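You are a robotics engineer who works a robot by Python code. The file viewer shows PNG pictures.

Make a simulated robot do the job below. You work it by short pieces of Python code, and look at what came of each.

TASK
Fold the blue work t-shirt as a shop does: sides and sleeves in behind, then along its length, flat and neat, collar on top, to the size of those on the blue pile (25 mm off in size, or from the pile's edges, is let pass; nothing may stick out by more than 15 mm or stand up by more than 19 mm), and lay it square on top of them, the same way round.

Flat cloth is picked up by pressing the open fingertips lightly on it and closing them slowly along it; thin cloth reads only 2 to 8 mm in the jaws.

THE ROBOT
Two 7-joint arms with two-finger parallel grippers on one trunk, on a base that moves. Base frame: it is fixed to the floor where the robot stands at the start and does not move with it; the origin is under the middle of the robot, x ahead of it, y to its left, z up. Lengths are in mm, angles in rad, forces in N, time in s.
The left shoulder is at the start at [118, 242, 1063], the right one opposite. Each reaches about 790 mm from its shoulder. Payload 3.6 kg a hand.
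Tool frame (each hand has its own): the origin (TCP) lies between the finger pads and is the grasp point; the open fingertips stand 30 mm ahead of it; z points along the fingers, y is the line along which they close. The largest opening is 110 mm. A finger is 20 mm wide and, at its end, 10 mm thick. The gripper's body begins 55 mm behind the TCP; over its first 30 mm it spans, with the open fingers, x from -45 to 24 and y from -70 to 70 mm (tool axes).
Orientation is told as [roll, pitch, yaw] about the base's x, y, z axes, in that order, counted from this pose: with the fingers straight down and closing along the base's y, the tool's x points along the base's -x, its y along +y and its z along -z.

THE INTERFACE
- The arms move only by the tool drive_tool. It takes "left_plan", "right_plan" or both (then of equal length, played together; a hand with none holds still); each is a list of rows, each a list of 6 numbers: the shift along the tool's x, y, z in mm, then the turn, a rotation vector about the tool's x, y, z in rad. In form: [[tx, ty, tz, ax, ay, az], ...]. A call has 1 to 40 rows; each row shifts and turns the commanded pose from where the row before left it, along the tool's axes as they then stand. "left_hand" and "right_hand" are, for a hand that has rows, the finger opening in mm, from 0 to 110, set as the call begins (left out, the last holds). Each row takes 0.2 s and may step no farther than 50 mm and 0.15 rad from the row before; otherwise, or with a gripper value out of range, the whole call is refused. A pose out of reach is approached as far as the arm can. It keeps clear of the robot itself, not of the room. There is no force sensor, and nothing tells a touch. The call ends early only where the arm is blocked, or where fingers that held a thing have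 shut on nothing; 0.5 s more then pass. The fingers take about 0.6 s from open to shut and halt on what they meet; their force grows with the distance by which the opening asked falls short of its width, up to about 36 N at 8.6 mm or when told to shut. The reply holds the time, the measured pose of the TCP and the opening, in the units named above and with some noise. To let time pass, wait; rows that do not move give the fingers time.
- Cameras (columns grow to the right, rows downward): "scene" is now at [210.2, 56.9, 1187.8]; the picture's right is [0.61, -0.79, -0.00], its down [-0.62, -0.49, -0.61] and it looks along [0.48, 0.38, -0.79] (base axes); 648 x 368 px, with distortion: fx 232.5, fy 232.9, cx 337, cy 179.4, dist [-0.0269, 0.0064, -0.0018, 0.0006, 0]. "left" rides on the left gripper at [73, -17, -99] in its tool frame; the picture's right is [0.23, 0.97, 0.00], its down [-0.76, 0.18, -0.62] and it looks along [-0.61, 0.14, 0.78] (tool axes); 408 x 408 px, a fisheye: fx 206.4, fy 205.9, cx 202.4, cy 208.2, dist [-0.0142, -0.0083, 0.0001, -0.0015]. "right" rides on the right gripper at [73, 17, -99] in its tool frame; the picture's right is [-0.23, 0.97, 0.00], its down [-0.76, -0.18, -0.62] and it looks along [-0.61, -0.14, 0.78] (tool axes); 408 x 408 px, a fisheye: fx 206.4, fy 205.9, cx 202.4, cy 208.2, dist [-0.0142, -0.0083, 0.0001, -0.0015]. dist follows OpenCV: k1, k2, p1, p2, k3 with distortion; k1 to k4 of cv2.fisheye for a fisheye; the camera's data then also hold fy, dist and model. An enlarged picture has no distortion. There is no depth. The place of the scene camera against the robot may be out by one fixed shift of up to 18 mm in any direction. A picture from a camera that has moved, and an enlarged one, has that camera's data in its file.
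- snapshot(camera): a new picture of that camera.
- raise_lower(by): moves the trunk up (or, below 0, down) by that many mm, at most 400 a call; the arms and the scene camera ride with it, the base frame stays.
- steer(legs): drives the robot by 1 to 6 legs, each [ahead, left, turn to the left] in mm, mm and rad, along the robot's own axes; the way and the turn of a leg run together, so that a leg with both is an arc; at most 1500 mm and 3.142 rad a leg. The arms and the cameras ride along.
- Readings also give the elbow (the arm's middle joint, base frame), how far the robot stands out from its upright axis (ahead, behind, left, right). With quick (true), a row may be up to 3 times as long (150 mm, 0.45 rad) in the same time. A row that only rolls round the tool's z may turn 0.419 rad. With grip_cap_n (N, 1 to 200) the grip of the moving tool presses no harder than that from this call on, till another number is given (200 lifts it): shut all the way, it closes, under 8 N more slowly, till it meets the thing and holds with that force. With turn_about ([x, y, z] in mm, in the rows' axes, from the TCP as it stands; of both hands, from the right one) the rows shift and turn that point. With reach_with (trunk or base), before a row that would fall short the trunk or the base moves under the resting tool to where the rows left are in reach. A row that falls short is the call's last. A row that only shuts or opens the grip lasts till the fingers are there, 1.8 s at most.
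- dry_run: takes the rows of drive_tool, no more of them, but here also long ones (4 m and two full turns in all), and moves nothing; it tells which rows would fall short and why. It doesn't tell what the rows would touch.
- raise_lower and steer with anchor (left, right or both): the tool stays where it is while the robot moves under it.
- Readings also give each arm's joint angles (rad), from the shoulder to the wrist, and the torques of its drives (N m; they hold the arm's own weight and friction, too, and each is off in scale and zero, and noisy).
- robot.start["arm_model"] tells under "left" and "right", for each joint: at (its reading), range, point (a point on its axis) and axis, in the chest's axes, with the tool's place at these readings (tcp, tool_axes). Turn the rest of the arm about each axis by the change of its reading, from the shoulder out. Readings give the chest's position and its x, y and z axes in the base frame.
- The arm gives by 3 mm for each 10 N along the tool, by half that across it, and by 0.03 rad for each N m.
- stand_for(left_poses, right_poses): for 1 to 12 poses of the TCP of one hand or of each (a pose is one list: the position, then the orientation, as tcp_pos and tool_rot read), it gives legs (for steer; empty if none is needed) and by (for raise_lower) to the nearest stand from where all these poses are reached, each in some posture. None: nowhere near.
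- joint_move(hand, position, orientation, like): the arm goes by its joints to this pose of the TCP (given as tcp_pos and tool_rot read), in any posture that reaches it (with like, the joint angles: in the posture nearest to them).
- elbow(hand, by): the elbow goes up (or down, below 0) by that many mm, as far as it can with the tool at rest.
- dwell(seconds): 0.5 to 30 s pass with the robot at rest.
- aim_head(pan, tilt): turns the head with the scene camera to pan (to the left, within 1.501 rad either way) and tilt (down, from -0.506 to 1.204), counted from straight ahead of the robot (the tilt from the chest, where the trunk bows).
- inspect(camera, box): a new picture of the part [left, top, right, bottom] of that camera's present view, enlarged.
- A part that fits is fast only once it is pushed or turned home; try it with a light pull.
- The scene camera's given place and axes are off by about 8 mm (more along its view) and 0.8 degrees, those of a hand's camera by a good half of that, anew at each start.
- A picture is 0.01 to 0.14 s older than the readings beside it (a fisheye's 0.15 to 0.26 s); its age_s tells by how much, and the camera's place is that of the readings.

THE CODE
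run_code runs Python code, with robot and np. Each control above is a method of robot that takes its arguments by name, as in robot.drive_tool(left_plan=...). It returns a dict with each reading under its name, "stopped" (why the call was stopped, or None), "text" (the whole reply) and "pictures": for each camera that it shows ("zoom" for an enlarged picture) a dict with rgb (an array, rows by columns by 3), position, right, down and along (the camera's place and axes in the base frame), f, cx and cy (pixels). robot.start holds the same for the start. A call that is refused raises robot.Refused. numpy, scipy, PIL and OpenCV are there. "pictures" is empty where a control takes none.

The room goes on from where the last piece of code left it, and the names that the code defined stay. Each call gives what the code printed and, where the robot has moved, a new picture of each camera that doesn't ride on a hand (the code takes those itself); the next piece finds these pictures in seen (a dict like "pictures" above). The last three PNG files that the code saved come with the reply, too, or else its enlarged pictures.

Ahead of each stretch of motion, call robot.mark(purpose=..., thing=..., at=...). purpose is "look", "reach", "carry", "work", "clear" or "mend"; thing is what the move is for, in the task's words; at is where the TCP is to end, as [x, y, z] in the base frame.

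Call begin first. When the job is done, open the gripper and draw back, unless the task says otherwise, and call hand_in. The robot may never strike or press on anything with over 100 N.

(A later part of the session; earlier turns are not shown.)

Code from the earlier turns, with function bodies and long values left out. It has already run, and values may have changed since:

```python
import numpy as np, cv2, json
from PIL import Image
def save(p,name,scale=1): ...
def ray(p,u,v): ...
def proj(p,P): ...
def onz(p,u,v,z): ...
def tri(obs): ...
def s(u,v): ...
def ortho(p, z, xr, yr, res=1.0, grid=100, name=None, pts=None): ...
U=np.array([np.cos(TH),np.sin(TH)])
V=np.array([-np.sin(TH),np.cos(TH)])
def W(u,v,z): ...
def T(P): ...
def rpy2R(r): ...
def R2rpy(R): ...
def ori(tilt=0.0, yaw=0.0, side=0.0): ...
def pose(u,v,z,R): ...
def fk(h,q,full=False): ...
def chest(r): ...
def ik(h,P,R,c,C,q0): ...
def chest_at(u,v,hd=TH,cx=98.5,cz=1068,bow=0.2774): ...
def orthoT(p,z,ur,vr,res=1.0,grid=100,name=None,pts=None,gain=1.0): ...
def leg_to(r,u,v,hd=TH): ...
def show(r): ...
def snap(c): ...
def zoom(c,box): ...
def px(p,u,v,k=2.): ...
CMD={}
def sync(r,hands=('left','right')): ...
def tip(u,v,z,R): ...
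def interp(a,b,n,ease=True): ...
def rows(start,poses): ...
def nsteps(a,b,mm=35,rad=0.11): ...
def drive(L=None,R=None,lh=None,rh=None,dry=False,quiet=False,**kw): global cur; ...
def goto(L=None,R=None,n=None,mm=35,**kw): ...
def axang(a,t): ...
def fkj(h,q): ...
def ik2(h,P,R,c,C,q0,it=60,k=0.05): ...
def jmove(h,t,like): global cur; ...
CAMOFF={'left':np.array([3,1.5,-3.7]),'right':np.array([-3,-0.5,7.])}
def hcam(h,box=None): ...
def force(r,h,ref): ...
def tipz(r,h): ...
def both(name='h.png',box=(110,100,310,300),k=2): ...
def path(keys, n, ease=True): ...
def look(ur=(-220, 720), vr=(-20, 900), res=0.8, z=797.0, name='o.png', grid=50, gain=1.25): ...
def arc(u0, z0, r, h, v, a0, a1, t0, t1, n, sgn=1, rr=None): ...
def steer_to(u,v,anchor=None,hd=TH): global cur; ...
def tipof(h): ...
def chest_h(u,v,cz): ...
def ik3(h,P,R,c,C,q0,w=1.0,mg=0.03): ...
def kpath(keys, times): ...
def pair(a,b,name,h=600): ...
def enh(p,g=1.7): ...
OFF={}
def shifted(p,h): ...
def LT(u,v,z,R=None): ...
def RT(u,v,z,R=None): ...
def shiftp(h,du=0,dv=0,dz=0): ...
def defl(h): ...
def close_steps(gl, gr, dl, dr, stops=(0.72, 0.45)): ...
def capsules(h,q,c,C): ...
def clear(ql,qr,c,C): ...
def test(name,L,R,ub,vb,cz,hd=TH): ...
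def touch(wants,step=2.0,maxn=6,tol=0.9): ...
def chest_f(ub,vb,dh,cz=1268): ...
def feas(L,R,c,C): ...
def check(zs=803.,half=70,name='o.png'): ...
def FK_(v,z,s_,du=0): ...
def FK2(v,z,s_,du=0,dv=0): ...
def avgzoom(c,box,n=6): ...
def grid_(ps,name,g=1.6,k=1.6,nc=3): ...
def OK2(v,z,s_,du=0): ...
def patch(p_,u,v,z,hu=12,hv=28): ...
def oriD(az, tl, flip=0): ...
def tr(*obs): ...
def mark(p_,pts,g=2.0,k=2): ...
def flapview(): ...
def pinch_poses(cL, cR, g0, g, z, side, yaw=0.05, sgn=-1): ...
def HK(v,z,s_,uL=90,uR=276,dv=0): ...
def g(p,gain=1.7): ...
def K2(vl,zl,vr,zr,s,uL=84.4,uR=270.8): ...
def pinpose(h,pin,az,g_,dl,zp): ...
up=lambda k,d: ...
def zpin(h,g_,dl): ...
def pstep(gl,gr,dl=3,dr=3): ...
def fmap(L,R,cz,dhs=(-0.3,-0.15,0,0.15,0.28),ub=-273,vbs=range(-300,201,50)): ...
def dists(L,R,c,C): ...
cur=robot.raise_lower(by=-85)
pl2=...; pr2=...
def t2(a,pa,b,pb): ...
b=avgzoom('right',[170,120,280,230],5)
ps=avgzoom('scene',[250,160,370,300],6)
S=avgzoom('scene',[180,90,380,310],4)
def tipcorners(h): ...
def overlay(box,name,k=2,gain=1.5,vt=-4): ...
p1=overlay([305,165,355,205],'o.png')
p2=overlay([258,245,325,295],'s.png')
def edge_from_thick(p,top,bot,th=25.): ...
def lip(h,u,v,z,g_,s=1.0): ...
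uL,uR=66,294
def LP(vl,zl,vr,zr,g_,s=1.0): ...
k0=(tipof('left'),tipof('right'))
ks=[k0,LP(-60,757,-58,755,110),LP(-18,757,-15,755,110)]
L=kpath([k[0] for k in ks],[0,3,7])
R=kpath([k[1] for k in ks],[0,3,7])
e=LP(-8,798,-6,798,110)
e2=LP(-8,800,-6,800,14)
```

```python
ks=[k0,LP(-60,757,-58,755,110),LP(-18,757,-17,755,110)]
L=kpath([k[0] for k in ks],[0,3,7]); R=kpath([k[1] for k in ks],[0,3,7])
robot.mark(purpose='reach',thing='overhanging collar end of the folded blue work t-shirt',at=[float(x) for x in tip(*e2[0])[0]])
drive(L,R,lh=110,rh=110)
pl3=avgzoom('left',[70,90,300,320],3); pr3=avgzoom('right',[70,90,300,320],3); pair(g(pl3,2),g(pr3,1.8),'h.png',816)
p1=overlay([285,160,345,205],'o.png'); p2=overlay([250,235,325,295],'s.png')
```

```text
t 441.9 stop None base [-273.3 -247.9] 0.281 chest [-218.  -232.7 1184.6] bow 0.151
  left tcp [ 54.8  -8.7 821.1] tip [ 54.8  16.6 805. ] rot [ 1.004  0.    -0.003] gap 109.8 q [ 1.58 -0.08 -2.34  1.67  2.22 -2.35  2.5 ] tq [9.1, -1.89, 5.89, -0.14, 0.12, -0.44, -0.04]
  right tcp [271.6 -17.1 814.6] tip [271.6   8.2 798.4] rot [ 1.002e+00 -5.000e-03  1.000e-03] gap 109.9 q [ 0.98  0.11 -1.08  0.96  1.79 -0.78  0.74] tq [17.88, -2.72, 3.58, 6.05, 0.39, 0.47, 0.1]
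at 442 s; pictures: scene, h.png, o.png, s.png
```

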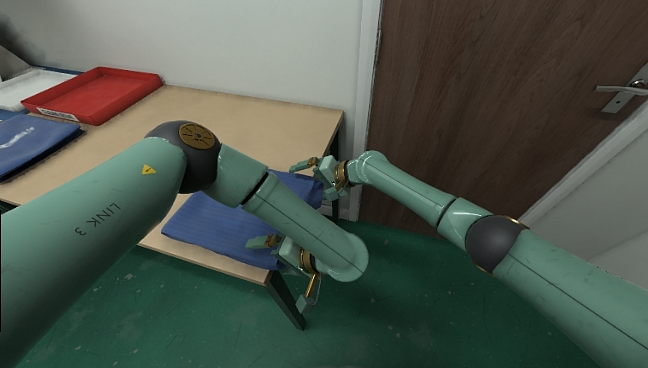

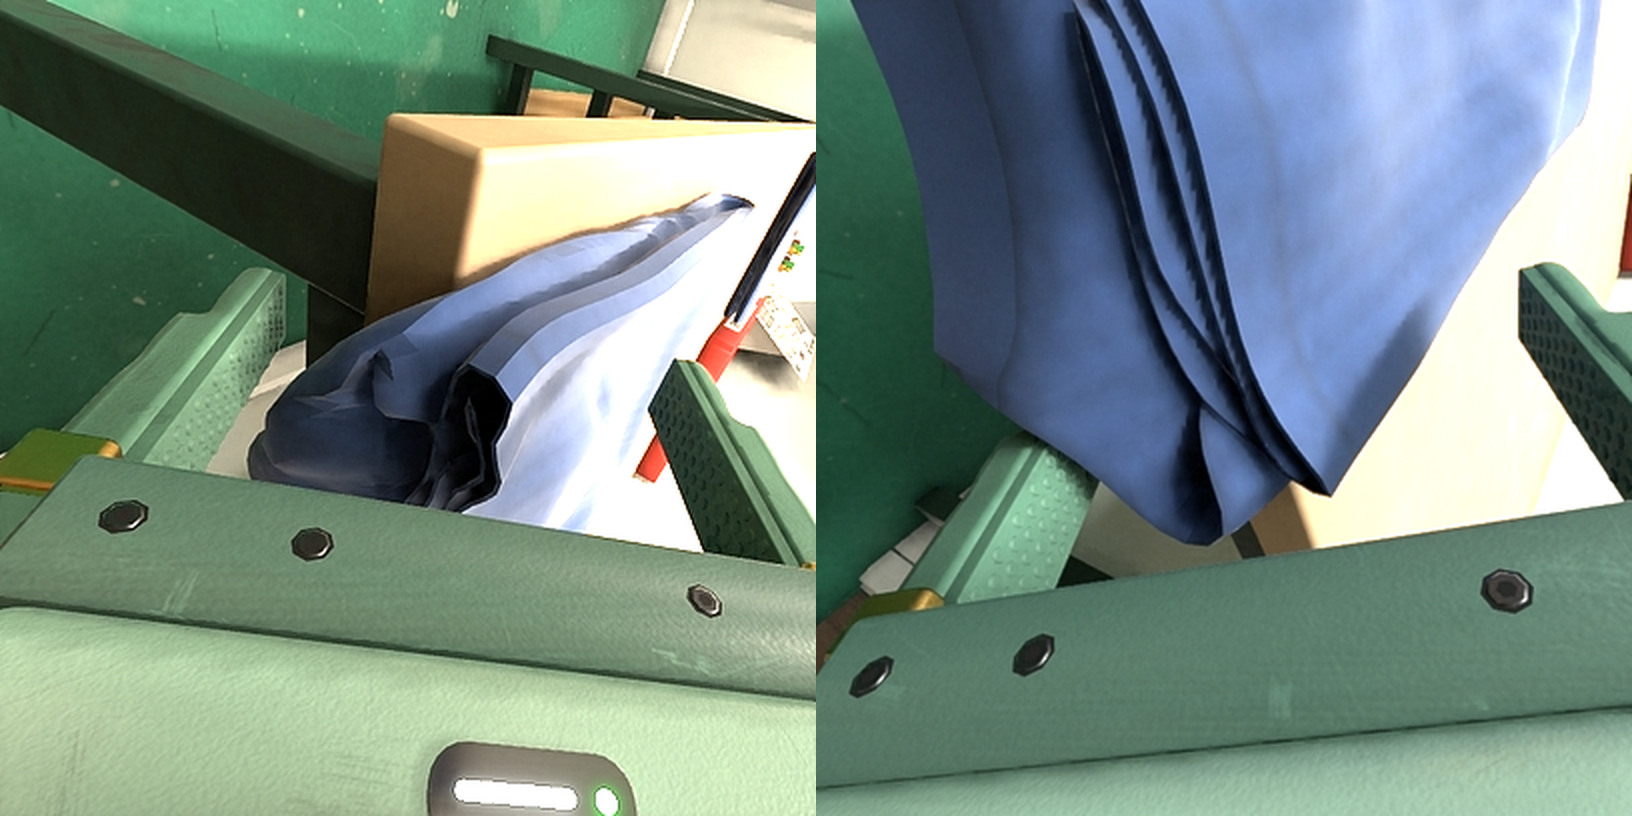

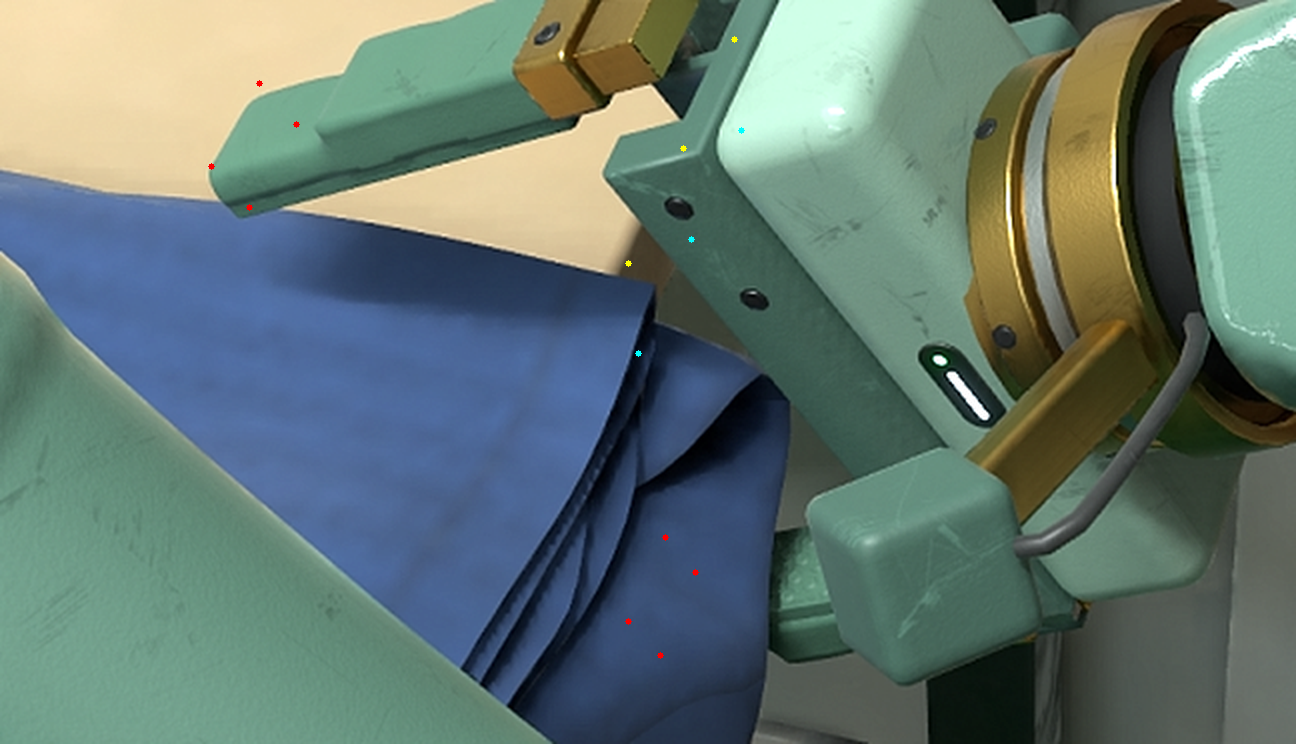

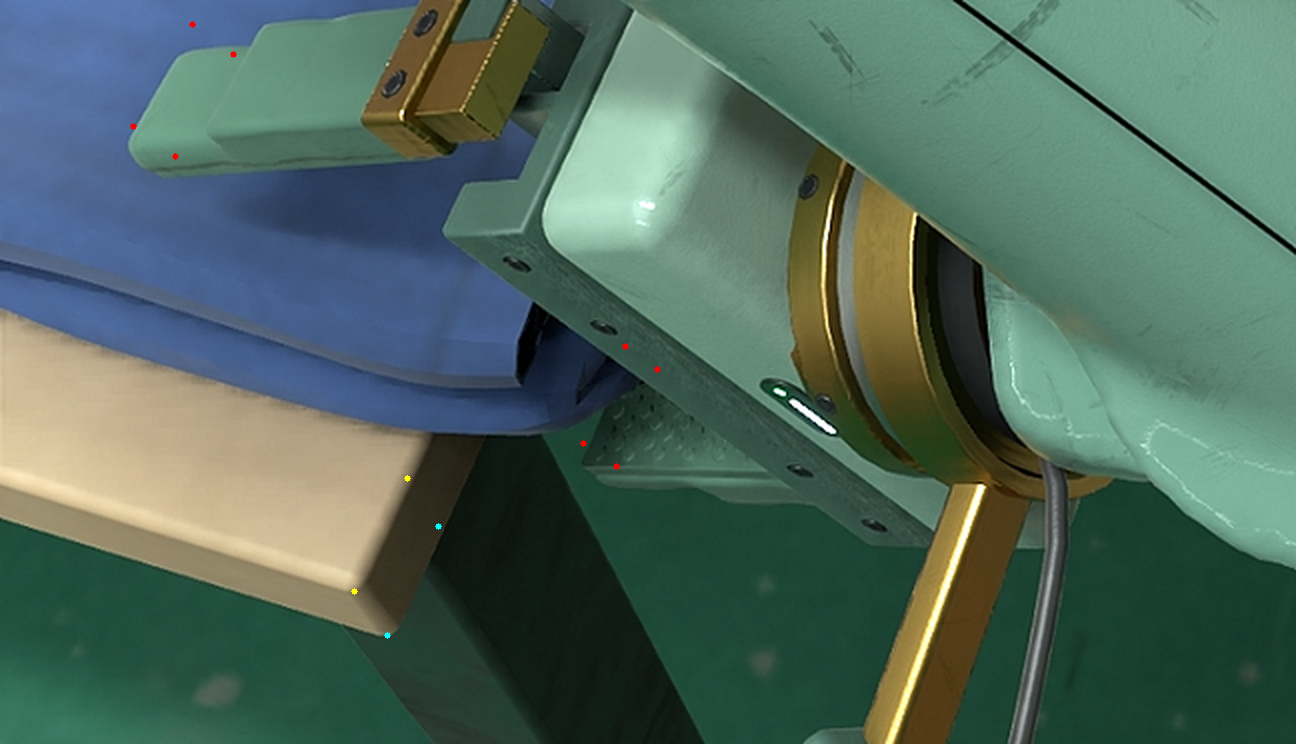

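```python
print('L table top corner',t2(pl3,(481,150),pl2,(535,197)))
print('L table bottom corner',t2(pl3,(386,116),pl2,(472,181)))
print('L hem corner',t2(pl3,(467,364),pl2,(530,328)))
print('L shoulder',t2(pl3,(383,352),pl2,(470,320)))
print('R collar tip',t2(pr3,(119,350),pr2,(317,318)))
print('R shoulder',t2(pr3,(394,545),pr2,(454,443)))
print('R hem corner',t2(pr3,(515,494),pr2,(542,408)))
print('R flap',t2(pr3,(259,5),pr2,(456,90)))
def line2(pa,xa,pb,xb):
    A=[];B=[]
    for p,x in((pa,xa),(pb,xb)):
        o=T(p['position']); d=ray(p,x[0]*.5,x[1]*.5); s=d[2]/(d[:2]@V); A.append([-s,1]); B.append(o[2]-s*o[1])
    return np.linalg.solve(A,B).round(1)
print('R table top edge',line2(pr3,(1300-816,515),b,(1408-816,600)),' bottom',line2(pr3,(1255-816,535),b,(1268-816,600)))
for h,p in(('left',pl3),('right',pr3)):
    P,R=CMD[h]; print(h,[(proj(p,P+R@np.array([x,y,30]))*2).round(0) for x in(-10,10) for y in(-55,55)])
```

```text
L table top corner (array([  3.,   1., 801.]), np.float64(0.8))
L table bottom corner (array([  4.,  -2., 777.]), np.float64(1.6))
L hem corner (array([ 38., -20., 821.]), np.float64(1.9))
L shoulder (array([ 45., -22., 801.]), np.float64(1.2))
R collar tip (array([240., -52., 752.]), np.float64(0.4))
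R shoulder (array([293., -42., 795.]), np.float64(3.2))
R hem corner (array([285., -24., 822.]), np.float64(1.7))
R flap (array([193., -18., 795.]), np.float64(1.1))
R table top edge [ -3.6 789.6]  bottom [ -3.1 761.5]
left [array([288., 338.]), array([649., 408.]), array([287., 272.]), array([678., 354.])]
right [array([311., 416.]), array([702., 342.]), array([279., 359.]), array([704., 270.])]
at 442 s; pictures: none, as the robot has not moved
```

```python
k0=(tipof('left'),tipof('right'))
ks=[k0,LP(-9,755,-7,746,110),LP(-10,768,-10,762,110),LP(-12.5,781,-12,776,110),LP(-10.5,792,-10,789,110),LP(-8,800,-6,799,110)]
ts=[0,2,4,5,6,8]
L=kpath([k[0] for k in ks],ts); R=kpath([k[1] for k in ks],ts)
drive(L,R)
for h in('left','right'): print(h,(T(cur[h+'_tcp_pos'])-T(CMD[h][0])).round(1))
pl4=avgzoom('left',[70,90,300,320],3); pr4=avgzoom('right',[70,90,300,320],3); pair(g(pl4,2),g(pr4,1.8),'h.png',816)
p1=overlay([275,155,345,205],'o.png'); p2=overlay([240,225,325,295],'s.png')
```

```text
t 443.9 stop None base [-273.3 -247.9] 0.281 chest [-218.4 -232.7 1185.1] bow 0.15
  left tcp [ 53.9   1.1 864.3] tip [ 54.   26.3 848.1] rot [ 1.002e+00  0.000e+00 -1.000e-03] gap 109.8 q [ 1.72 -0.05 -2.31  1.8   2.31 -2.35  2.51] tq [9.19, -1.14, 5.87, -0.4, 0.11, -0.45, -0.04]
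  right tcp [272.   -6.2 858.3] tip [272.1  19.1 842.1] rot [ 1.    -0.006 -0.001] gap 109.9 q [ 1.07  0.14 -1.14  1.07  1.75 -0.78  0.92] tq [18.33, -2.16, 4.15, 5.55, 0.28, 0.5, 0.11]
left [ 0.1 -0.6 -0.7]
right [ 0.1  0.  -1.2]
at 444 s; pictures: scene, h.png, o.png, s.png
```

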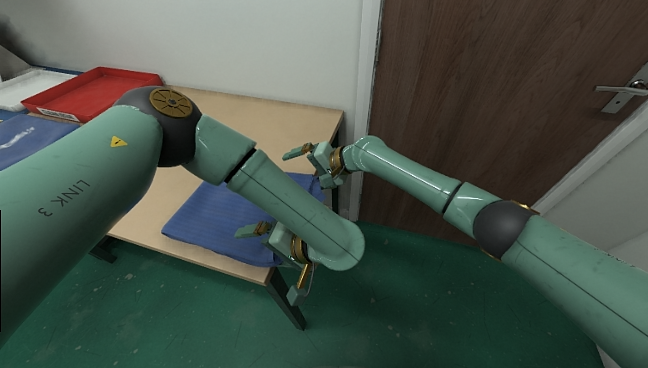

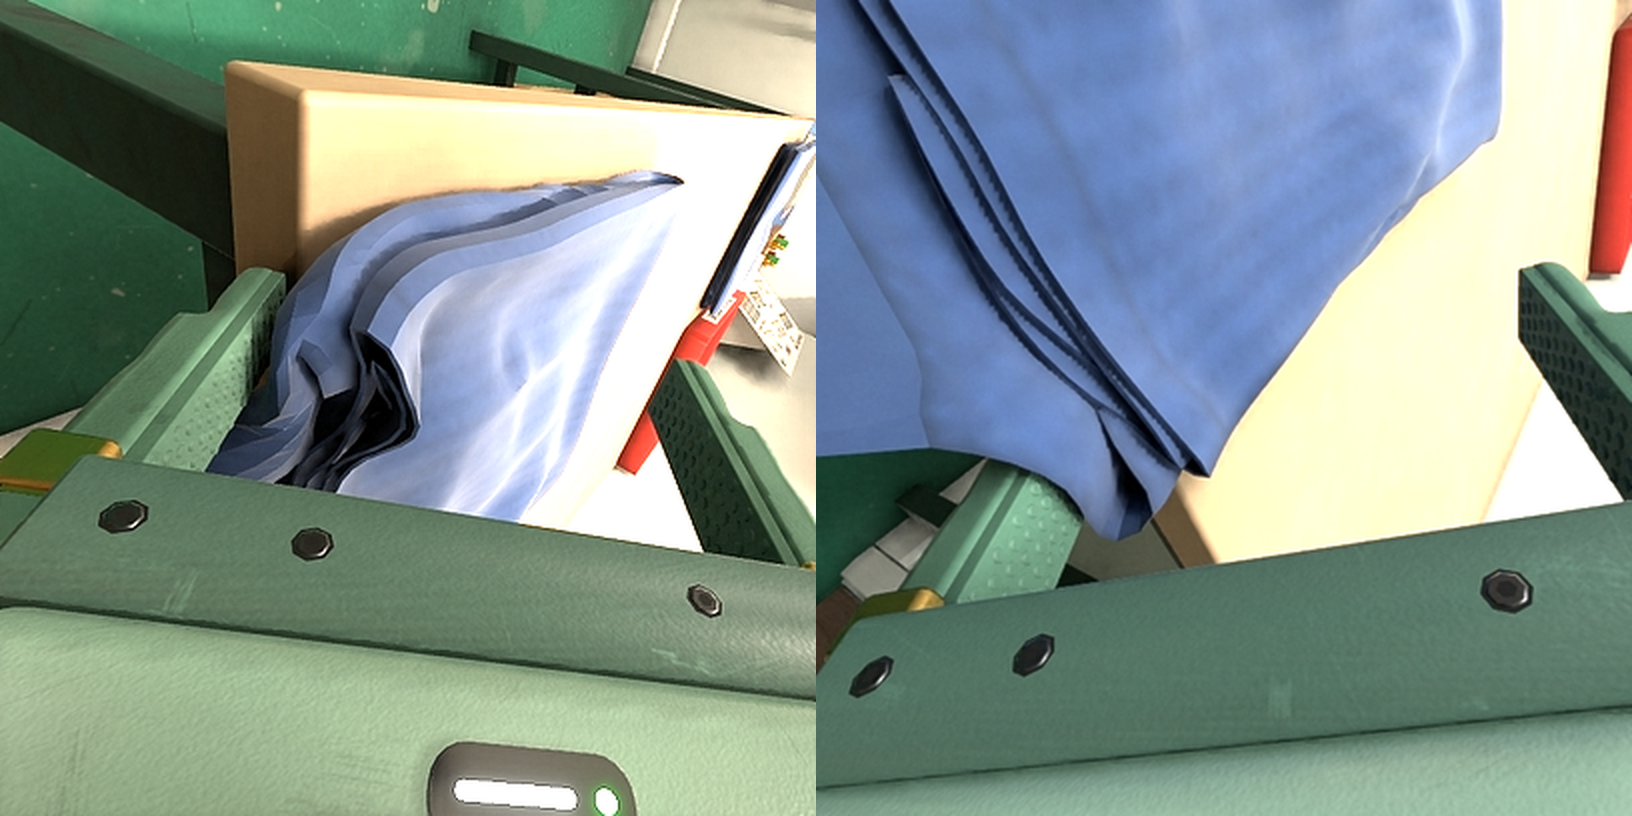

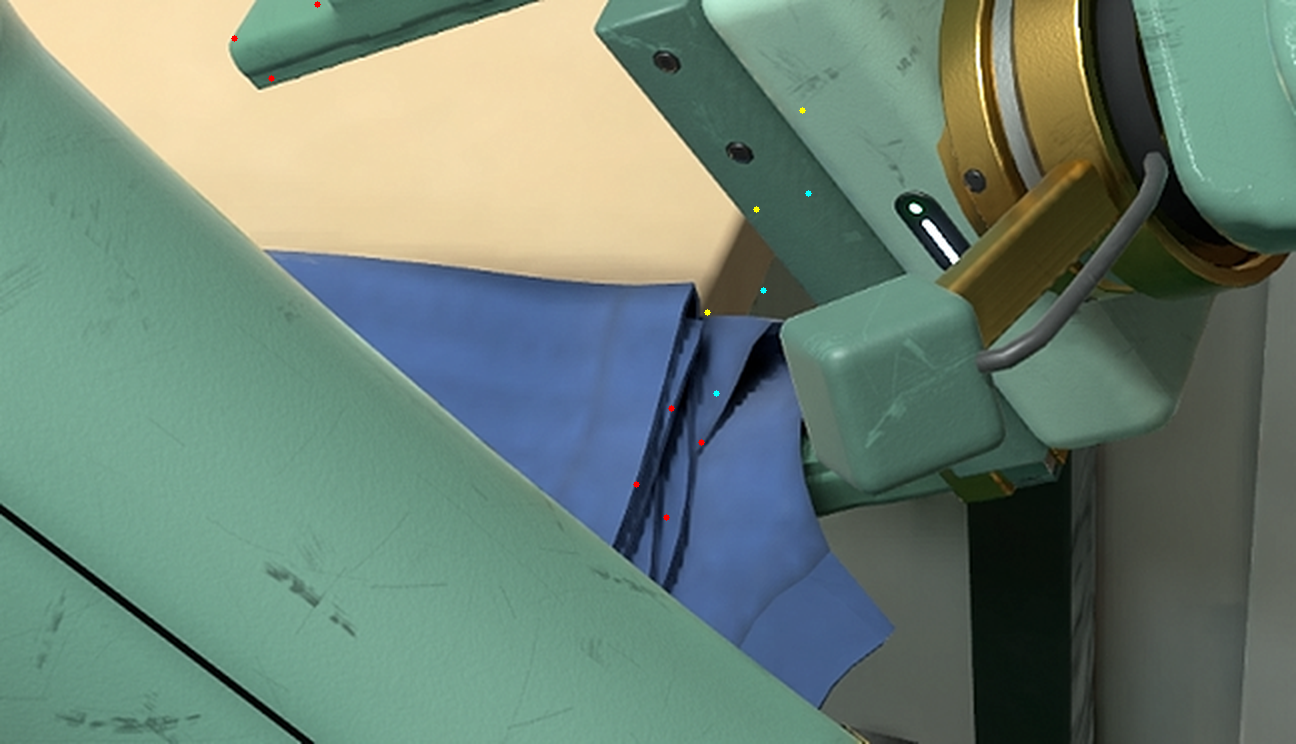

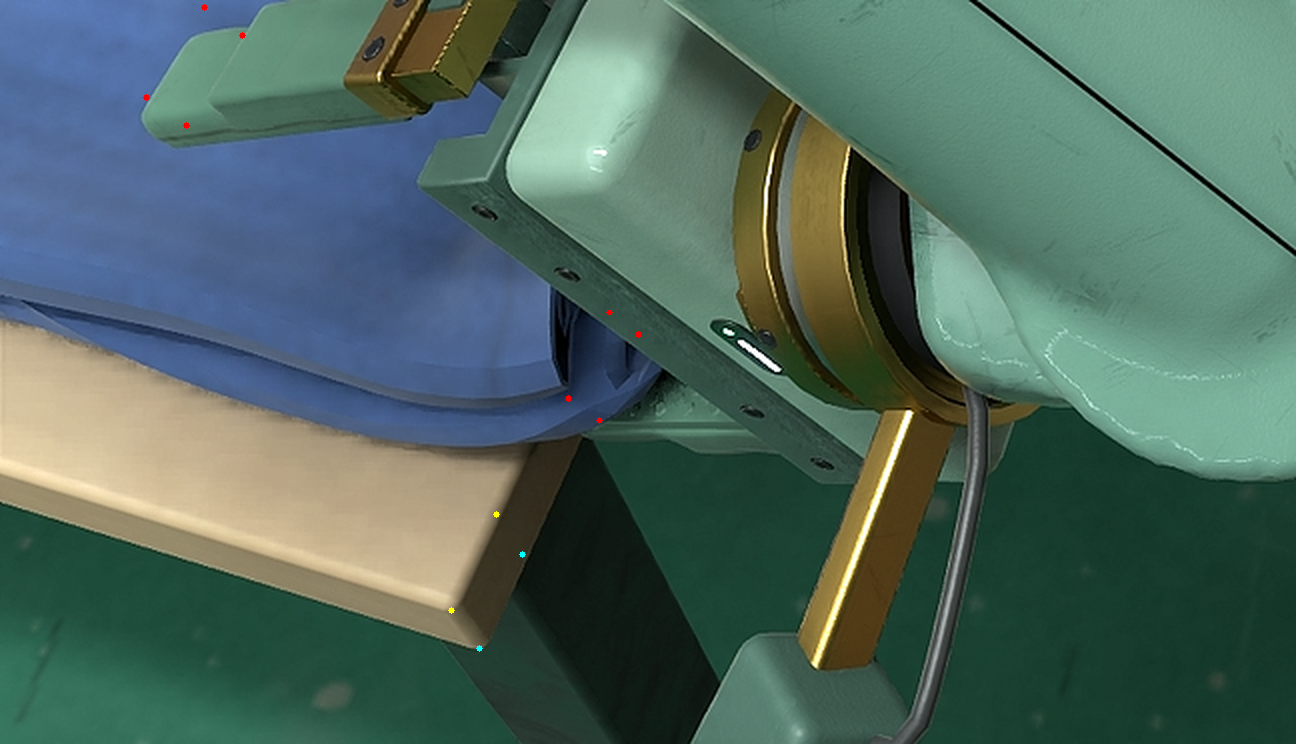

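```python
drive([CMD['left']],[CMD['right']],lh=75,rh=75,quiet=True)
drive([CMD['left']],[CMD['right']],lh=42,rh=42,quiet=True)
pl5=avgzoom('left',[130,130,270,270],4); pr5=avgzoom('right',[130,130,270,270],4); pair(g(pl5,2),g(pr5,1.8),'h.png',816)
p1=overlay([275,155,345,205],'o.png'); p2=overlay([240,225,325,295],'s.png')
```

```text
at 446 s; pictures: scene, h.png, o.png, s.png
```

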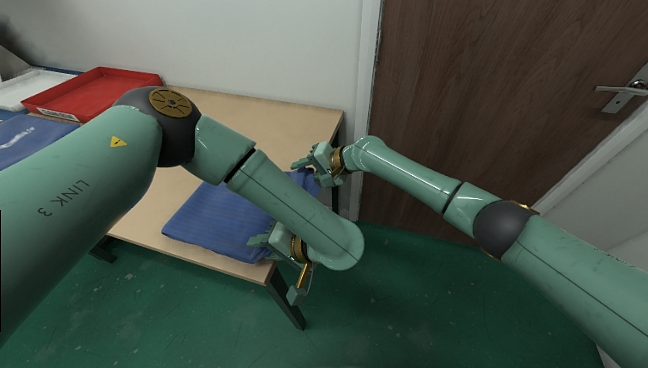

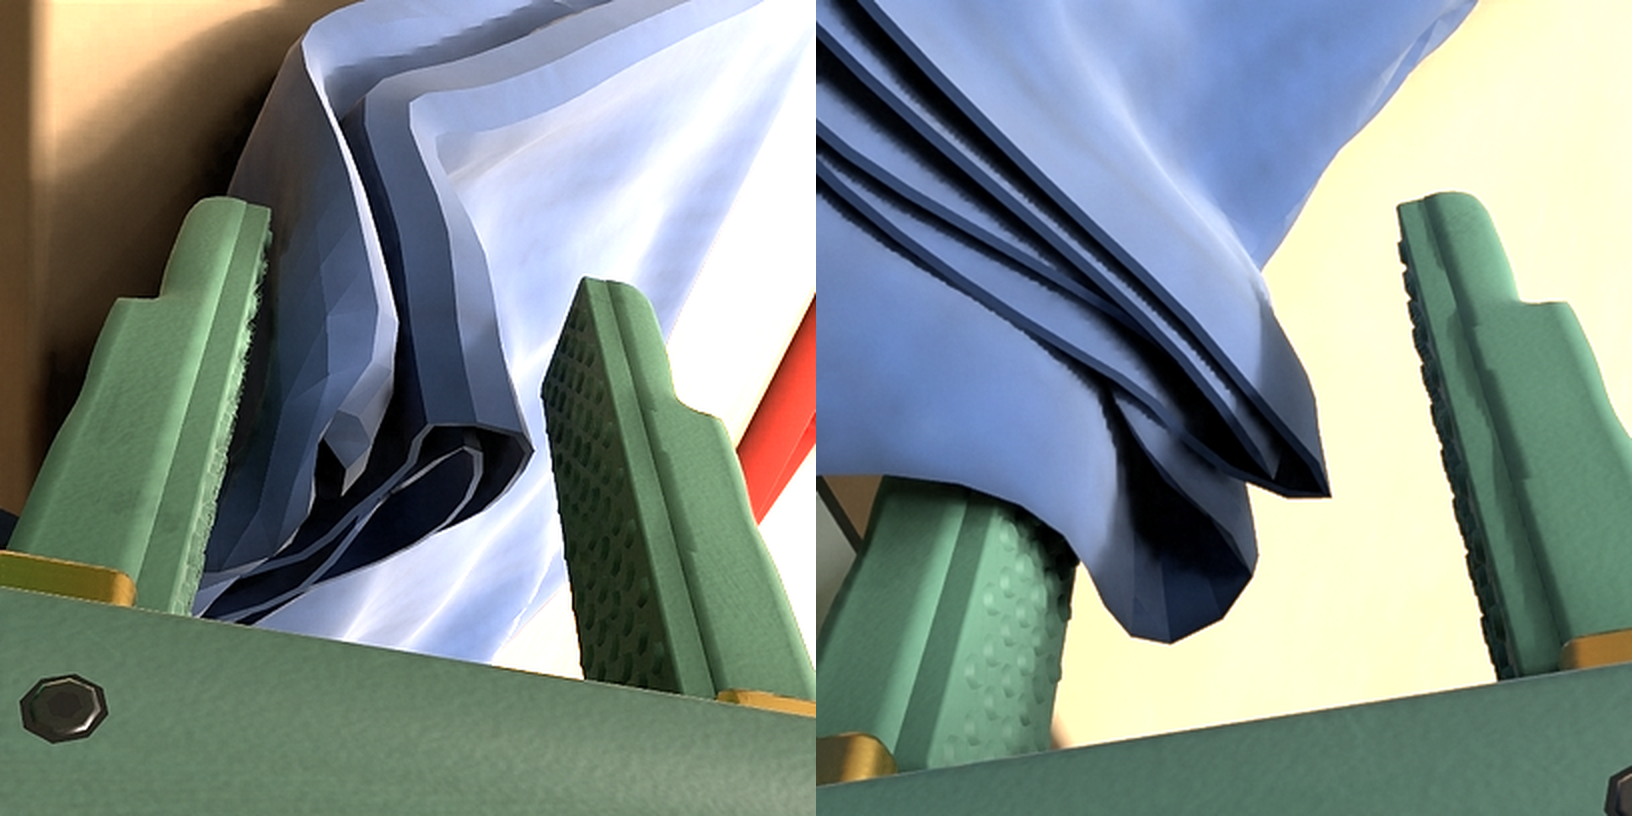

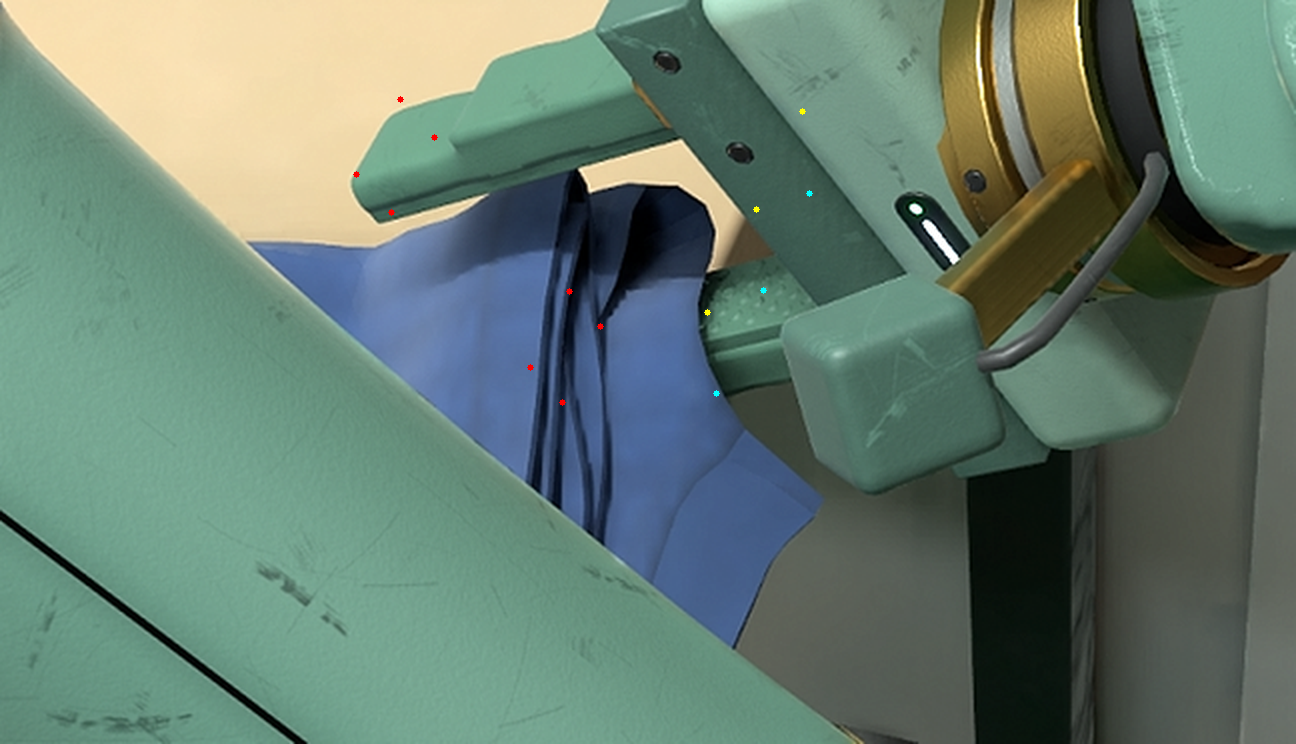

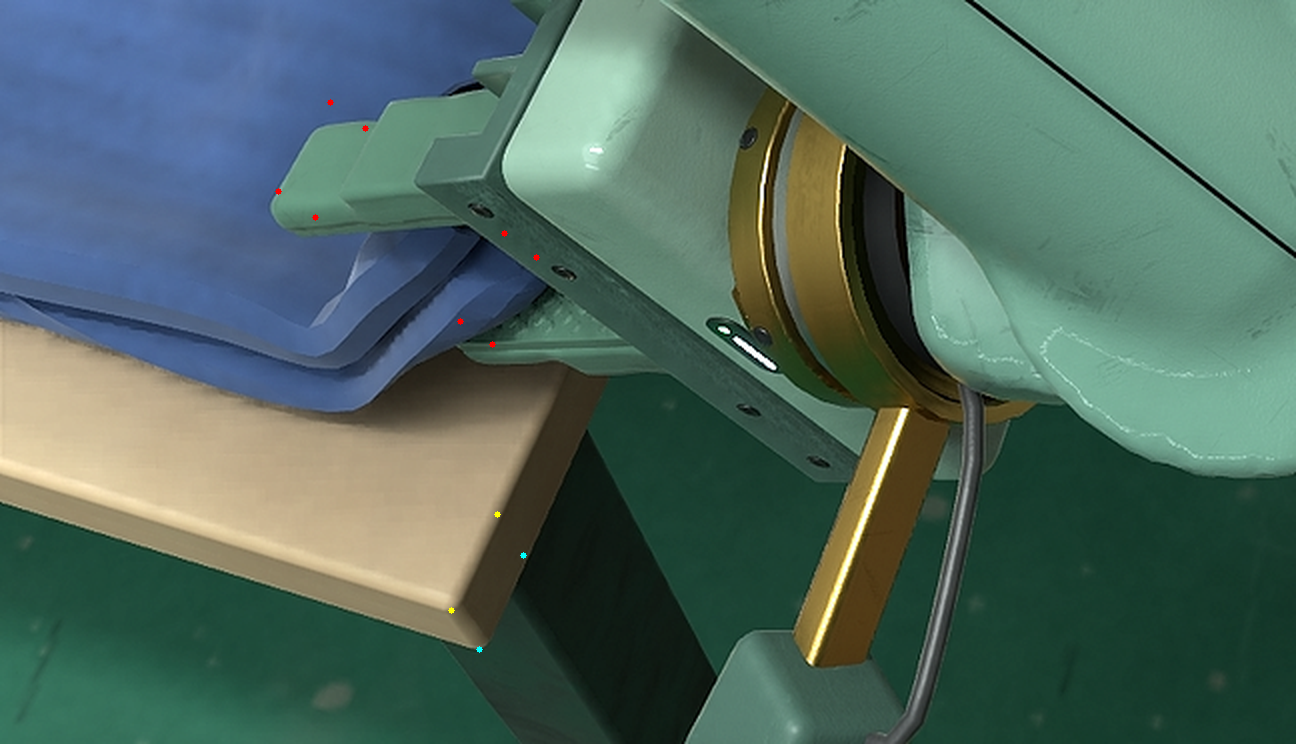

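```python
drive([CMD['left']],[CMD['right']],lh=0,rh=0)
pl5=avgzoom('left',[130,130,270,270],4); pr5=avgzoom('right',[130,130,270,270],4); pair(g(pl5,2),g(pr5,1.8),'h.png',816)
p1=overlay([275,155,345,205],'o.png'); p2=overlay([240,225,325,295],'s.png')
```

```text
t 447.5 stop None base [-273.3 -247.9] 0.281 chest [-218.5 -232.7 1185.4] bow 0.15
  left tcp [ 53.5   1.7 863.8] tip [ 53.6  27.  847.7] rot [ 1.005 -0.003 -0.003] gap 7.0 q [ 1.7  -0.04 -2.31  1.8   2.31 -2.38  2.53] tq [9.82, -1.07, 6.01, 0.13, 0.08, -0.32, -0.04]
  right tcp [271.8  -6.3 858.5] tip [271.8  18.9 842.3] rot [ 1.    -0.002 -0.002] gap 6.9 q [ 1.07  0.14 -1.14  1.07  1.75 -0.78  0.93] tq [18.32, -2.33, 4.38, 5.5, 0.34, 0.45, 0.08]
at 448 s; pictures: scene, h.png, o.png, s.png
```

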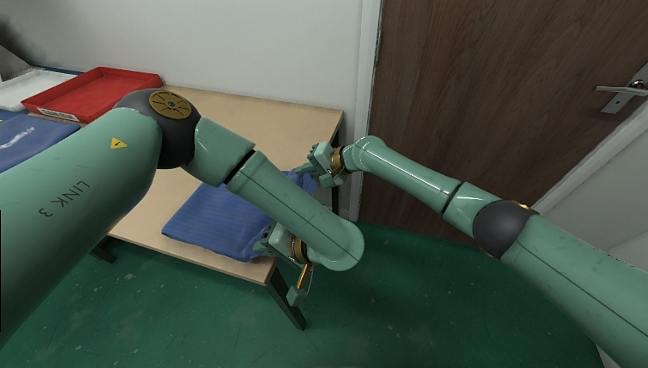

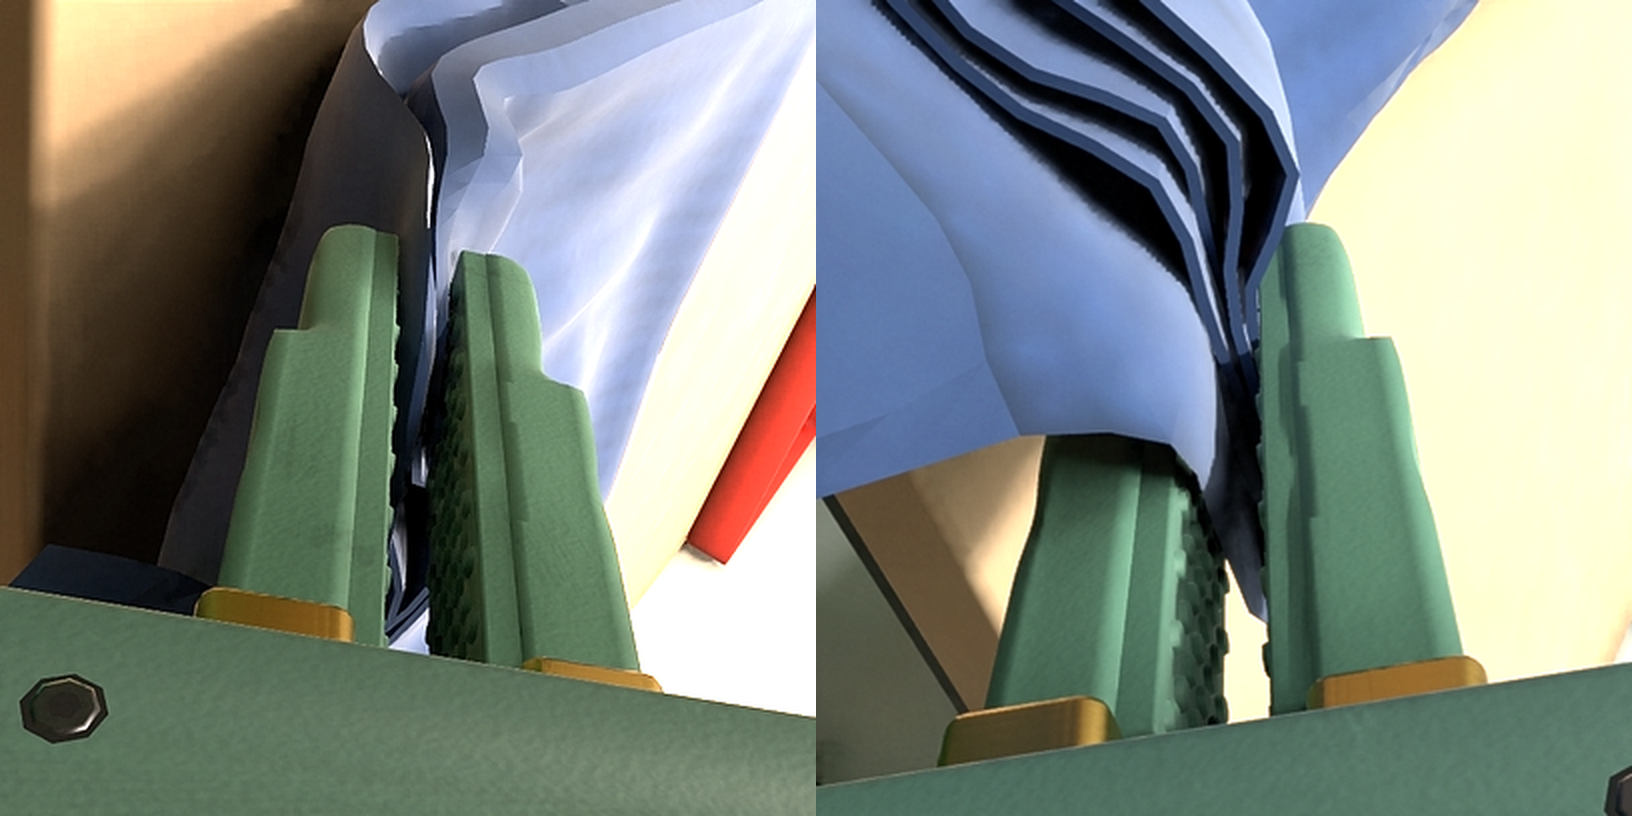

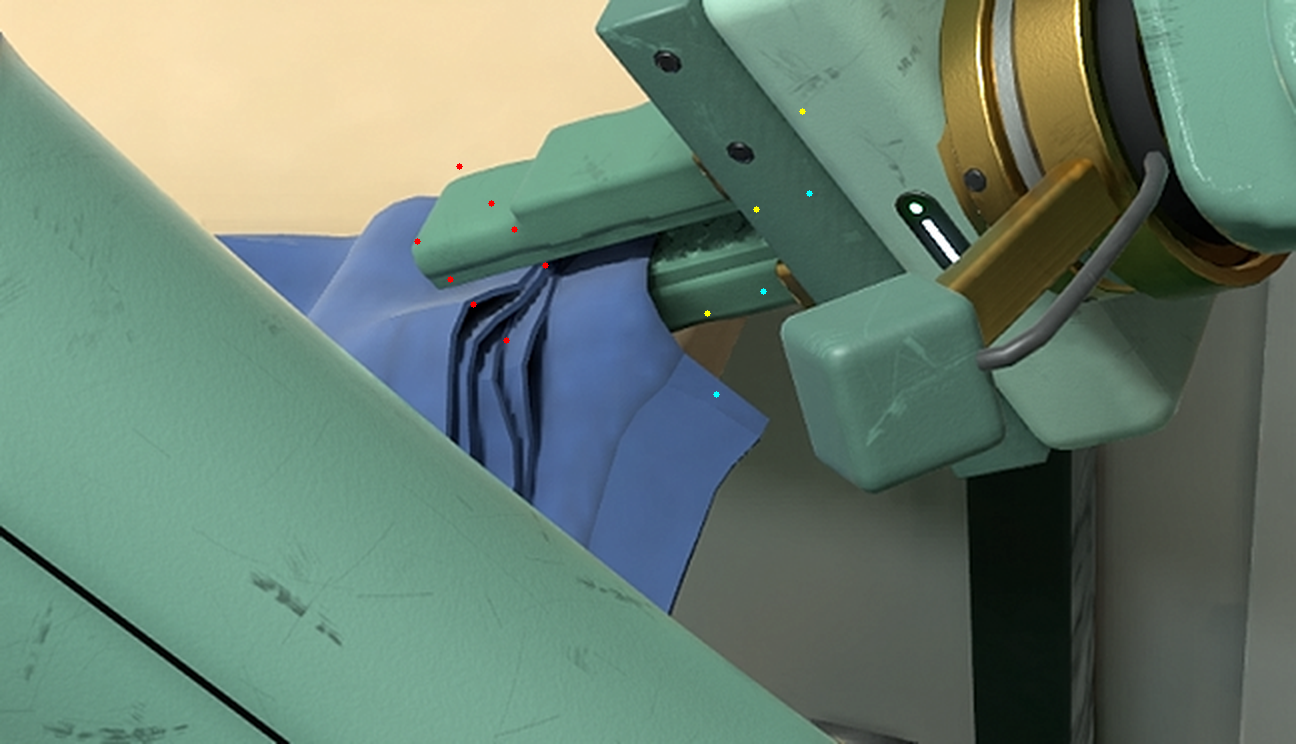

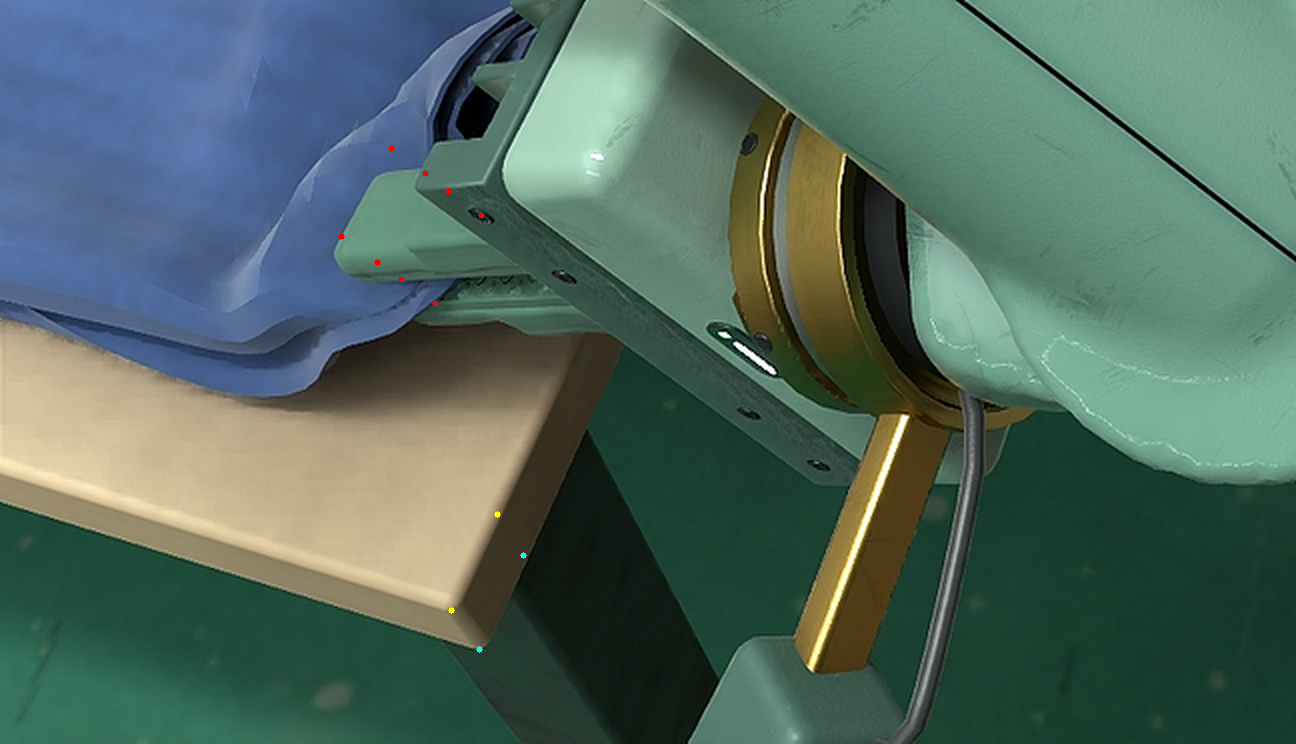

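```python
poses=dict(A=(884,1150,-0.5),C=(1030,995,-0.65),D=(1179,842,-0.9),E=(1235,885,-0.9))
for dh in(0,0.28,0.5):
  for cz in(1190,1230,1270):
    print('dh',dh,'cz',cz,'vb 900..1400')
    for nm,(v,z,s_) in poses.items():
        L_,R_=HK(v,z,s_,62,292)
        print('   ',nm,''.join('#' if feas(L_,R_,*chest_f(-273,vb,dh,cz)) else '.' for vb in range(900,1401,25)))
```

```text
dh 0 cz 1190 vb 900..1400
    A ........###..........
    C .......###########...
    D ................#####
    E ..................###
dh 0 cz 1230 vb 900..1400
    A ....#######..........
    C .......###########...
    D ...................##
    E ....................#
dh 0 cz 1270 vb 900..1400
    A .##########..........
    C ........##########...
    D .....................
    E .....................
dh 0.28 cz 1190 vb 900..1400
    A .....................
    C ..############.......
    D ............#########
    E .............########
dh 0.28 cz 1230 vb 900..1400
    A .....##..............
    C ...###########.......
    D ..............#######
    E ...............######
dh 0.28 cz 1270 vb 900..1400
    A #######..............
    C ....##########.......
    D ................#####
    E .................####
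dh 0.5 cz 1190 vb 900..1400
    A .....................
    C ...########..........
    D .........##########..
    E ..........###########
dh 0.5 cz 1230 vb 900..1400
    A ....#................
    C ###########..........
    D ..........#########..
    E ............#########
dh 0.5 cz 1270 vb 900..1400
    A #####................
    C .###########.........
    D ............#######..
    E .............########
at 448 s; pictures: none, as the robot has not moved
```

```python
poses=dict(A=(884,1135,-0.8),A2=(884,1135,-0.95),B=(940,1075,-0.9),D=(1179,842,-0.75),D2=(1179,842,-0.9))
for dh in(0.15,0.28,0.42):
  for cz in(1210,1240):
    print('dh',dh,'cz',cz,'vb 1000..1400')
    for nm,(v,z,s_) in poses.items():
        L_,R_=HK(v,z,s_,62,292)
        print('   %3s'%nm,''.join('#' if feas(L_,R_,*chest_f(-273,vb,dh,cz)) else '.' for vb in range(1000,1401,25)))
```

```text
dh 0.15 cz 1210 vb 1000..1400
     A ...####..........
    A2 ....####.........
     B ....######.......
     D .........########
    D2 ...........######
dh 0.15 cz 1240 vb 1000..1400
     A ..#####..........
    A2 ...#####.........
     B ..########.......
     D ...........######
    D2 .............####
dh 0.28 cz 1210 vb 1000..1400
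     A ...##............
    A2 .....#...........
     B ....####.........
     D .......##########
    D2 .........########
dh 0.28 cz 1240 vb 1000..1400
     A ..###............
    A2 ...###...........
     B ..######.........
     D .........########
    D2 ..........#######
dh 0.42 cz 1210 vb 1000..1400
     A .................
    A2 .................
     B ....##...........
     D .....##########..
    D2 .......#########.
dh 0.42 cz 1240 vb 1000..1400
     A ..##.............
    A2 .................
     B ..####...........
     D .......########..
    D2 ........########.
at 448 s; pictures: none, as the robot has not moved
```

```python
rel=list(range(350,-351,-25))
print('tips rel from 350 down to -350 by 25')
for cz in(1270,1310,1350):
    print('cz',cz)
    for s_ in(0.5,0.2,0,-0.3,-0.6):
        L_,R_=HK(0,1150,s_,64,293)
        ok=[r_ for r_ in rel if feas(L_,R_,*chest_f(-273,-r_,0.28,cz))]
        print('  ',s_,(max(ok),min(ok)) if ok else None)
for cz in(1230,1270,1310):
    print('cz',cz)
    for (z,s_) in((1050,-0.3),(1000,-0.5),(950,-0.6),(900,-0.7),(842,-0.7),(842,-0.85)):
        L_,R_=HK(0,z,s_,62,292)
        ok=[r_ for r_ in rel if feas(L_,R_,*chest_f(-273,-r_,0.28,cz))]
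        print('  ',z,s_,(max(ok),min(ok)) if ok else None)
```

```text
tips rel from 350 down to -350 by 25
cz 1270
   0.5 (275, 100)
   0.2 (200, -25)
   0 (150, -75)
   -0.3 (100, -125)
   -0.6 (-75, -200)
cz 1310
   0.5 (275, 50)
   0.2 (200, -25)
   0 (175, -75)
   -0.3 (100, -125)
   -0.6 (50, -200)
cz 1350
   0.5 (275, 50)
   0.2 (200, -25)
   0 (150, -75)
   -0.3 (100, -125)
   -0.6 (25, -200)
cz 1230
   1050 -0.3 (125, -125)
   1000 -0.5 (75, -175)
   950 -0.6 (50, -200)
   900 -0.7 (25, -200)
   842 -0.7 (0, -200)
   842 -0.85 (-50, -225)
cz 1270
   1050 -0.3 (100, -125)
   1000 -0.5 (50, -175)
   950 -0.6 (25, -200)
   900 -0.7 (-25, -200)
   842 -0.7 (-50, -200)
   842 -0.85 (-100, -225)
cz 1310
   1050 -0.3 (100, -125)
   1000 -0.5 (50, -175)
   950 -0.6 (0, -200)
   900 -0.7 (-50, -200)
   842 -0.7 (-100, -200)
   842 -0.85 (-175, -200)
at 448 s; pictures: none, as the robot has not moved
```

```python
k0=(tipof('left'),tipof('right'))
def PK(v,z,s_,du=0,dv=0): return LT(66.5+du,v-1+dv,z+0.5,ori(0,0,s_)),RT(293.3+du,v+1-dv,z-0.5,ori(0,0,s_))
ks=[k0,PK(20,900,0.85),PK(20,980,0.62),PK(22,1055,0.48)]
ts=[0,3,7,12]
L=kpath([k[0] for k in ks],ts); R=kpath([k[1] for k in ks],ts)
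a=drive(L,R,dry=True)
if 'every row is in reach' in a['text']:
    robot.mark(purpose='carry',thing='folded blue work t-shirt',at=[float(x) for x in tip(*PK(1179,842,-0.8)[0])[0]])
    drive(L,R)
    fl=hcam('left'); fr=hcam('right'); pair(g(fl,1.6),g(fr,1.6),'h.png',816)
    ps=avgzoom('scene',[130,60,400,300],3); im=Image.fromarray(g(ps,1.4)); im.resize((im.width*2,im.height*2),Image.LANCZOS).save('s.png')
```

```text
every row is in reach
t 451.1 stop None base [-273.3 -247.9] 0.281 chest [-219.  -232.6 1187.8] bow 0.148
  left tcp [  53.9   12.4 1083.7] tip [  54.    26.3 1057.1] rot [ 0.483 -0.004 -0.003] gap 7.0 q [ 2.16  0.48 -1.78  2.15  2.62 -2.31  2.16] tq [8.91, -0.07, 7.68, -2.29, -0.05, -0.27, -0.02]
  right tcp [ 270.4    4.6 1078.4] tip [ 270.5   18.5 1051.8] rot [ 0.482 -0.004  0.001] gap 6.7 q [ 1.71 -0.01 -1.32  1.    2.03 -1.57  1.73] tq [20.21, 1.23, 4.93, 1.78, 0.02, 0.35, 0.09]
at 453 s; pictures: scene, h.png, s.png
```

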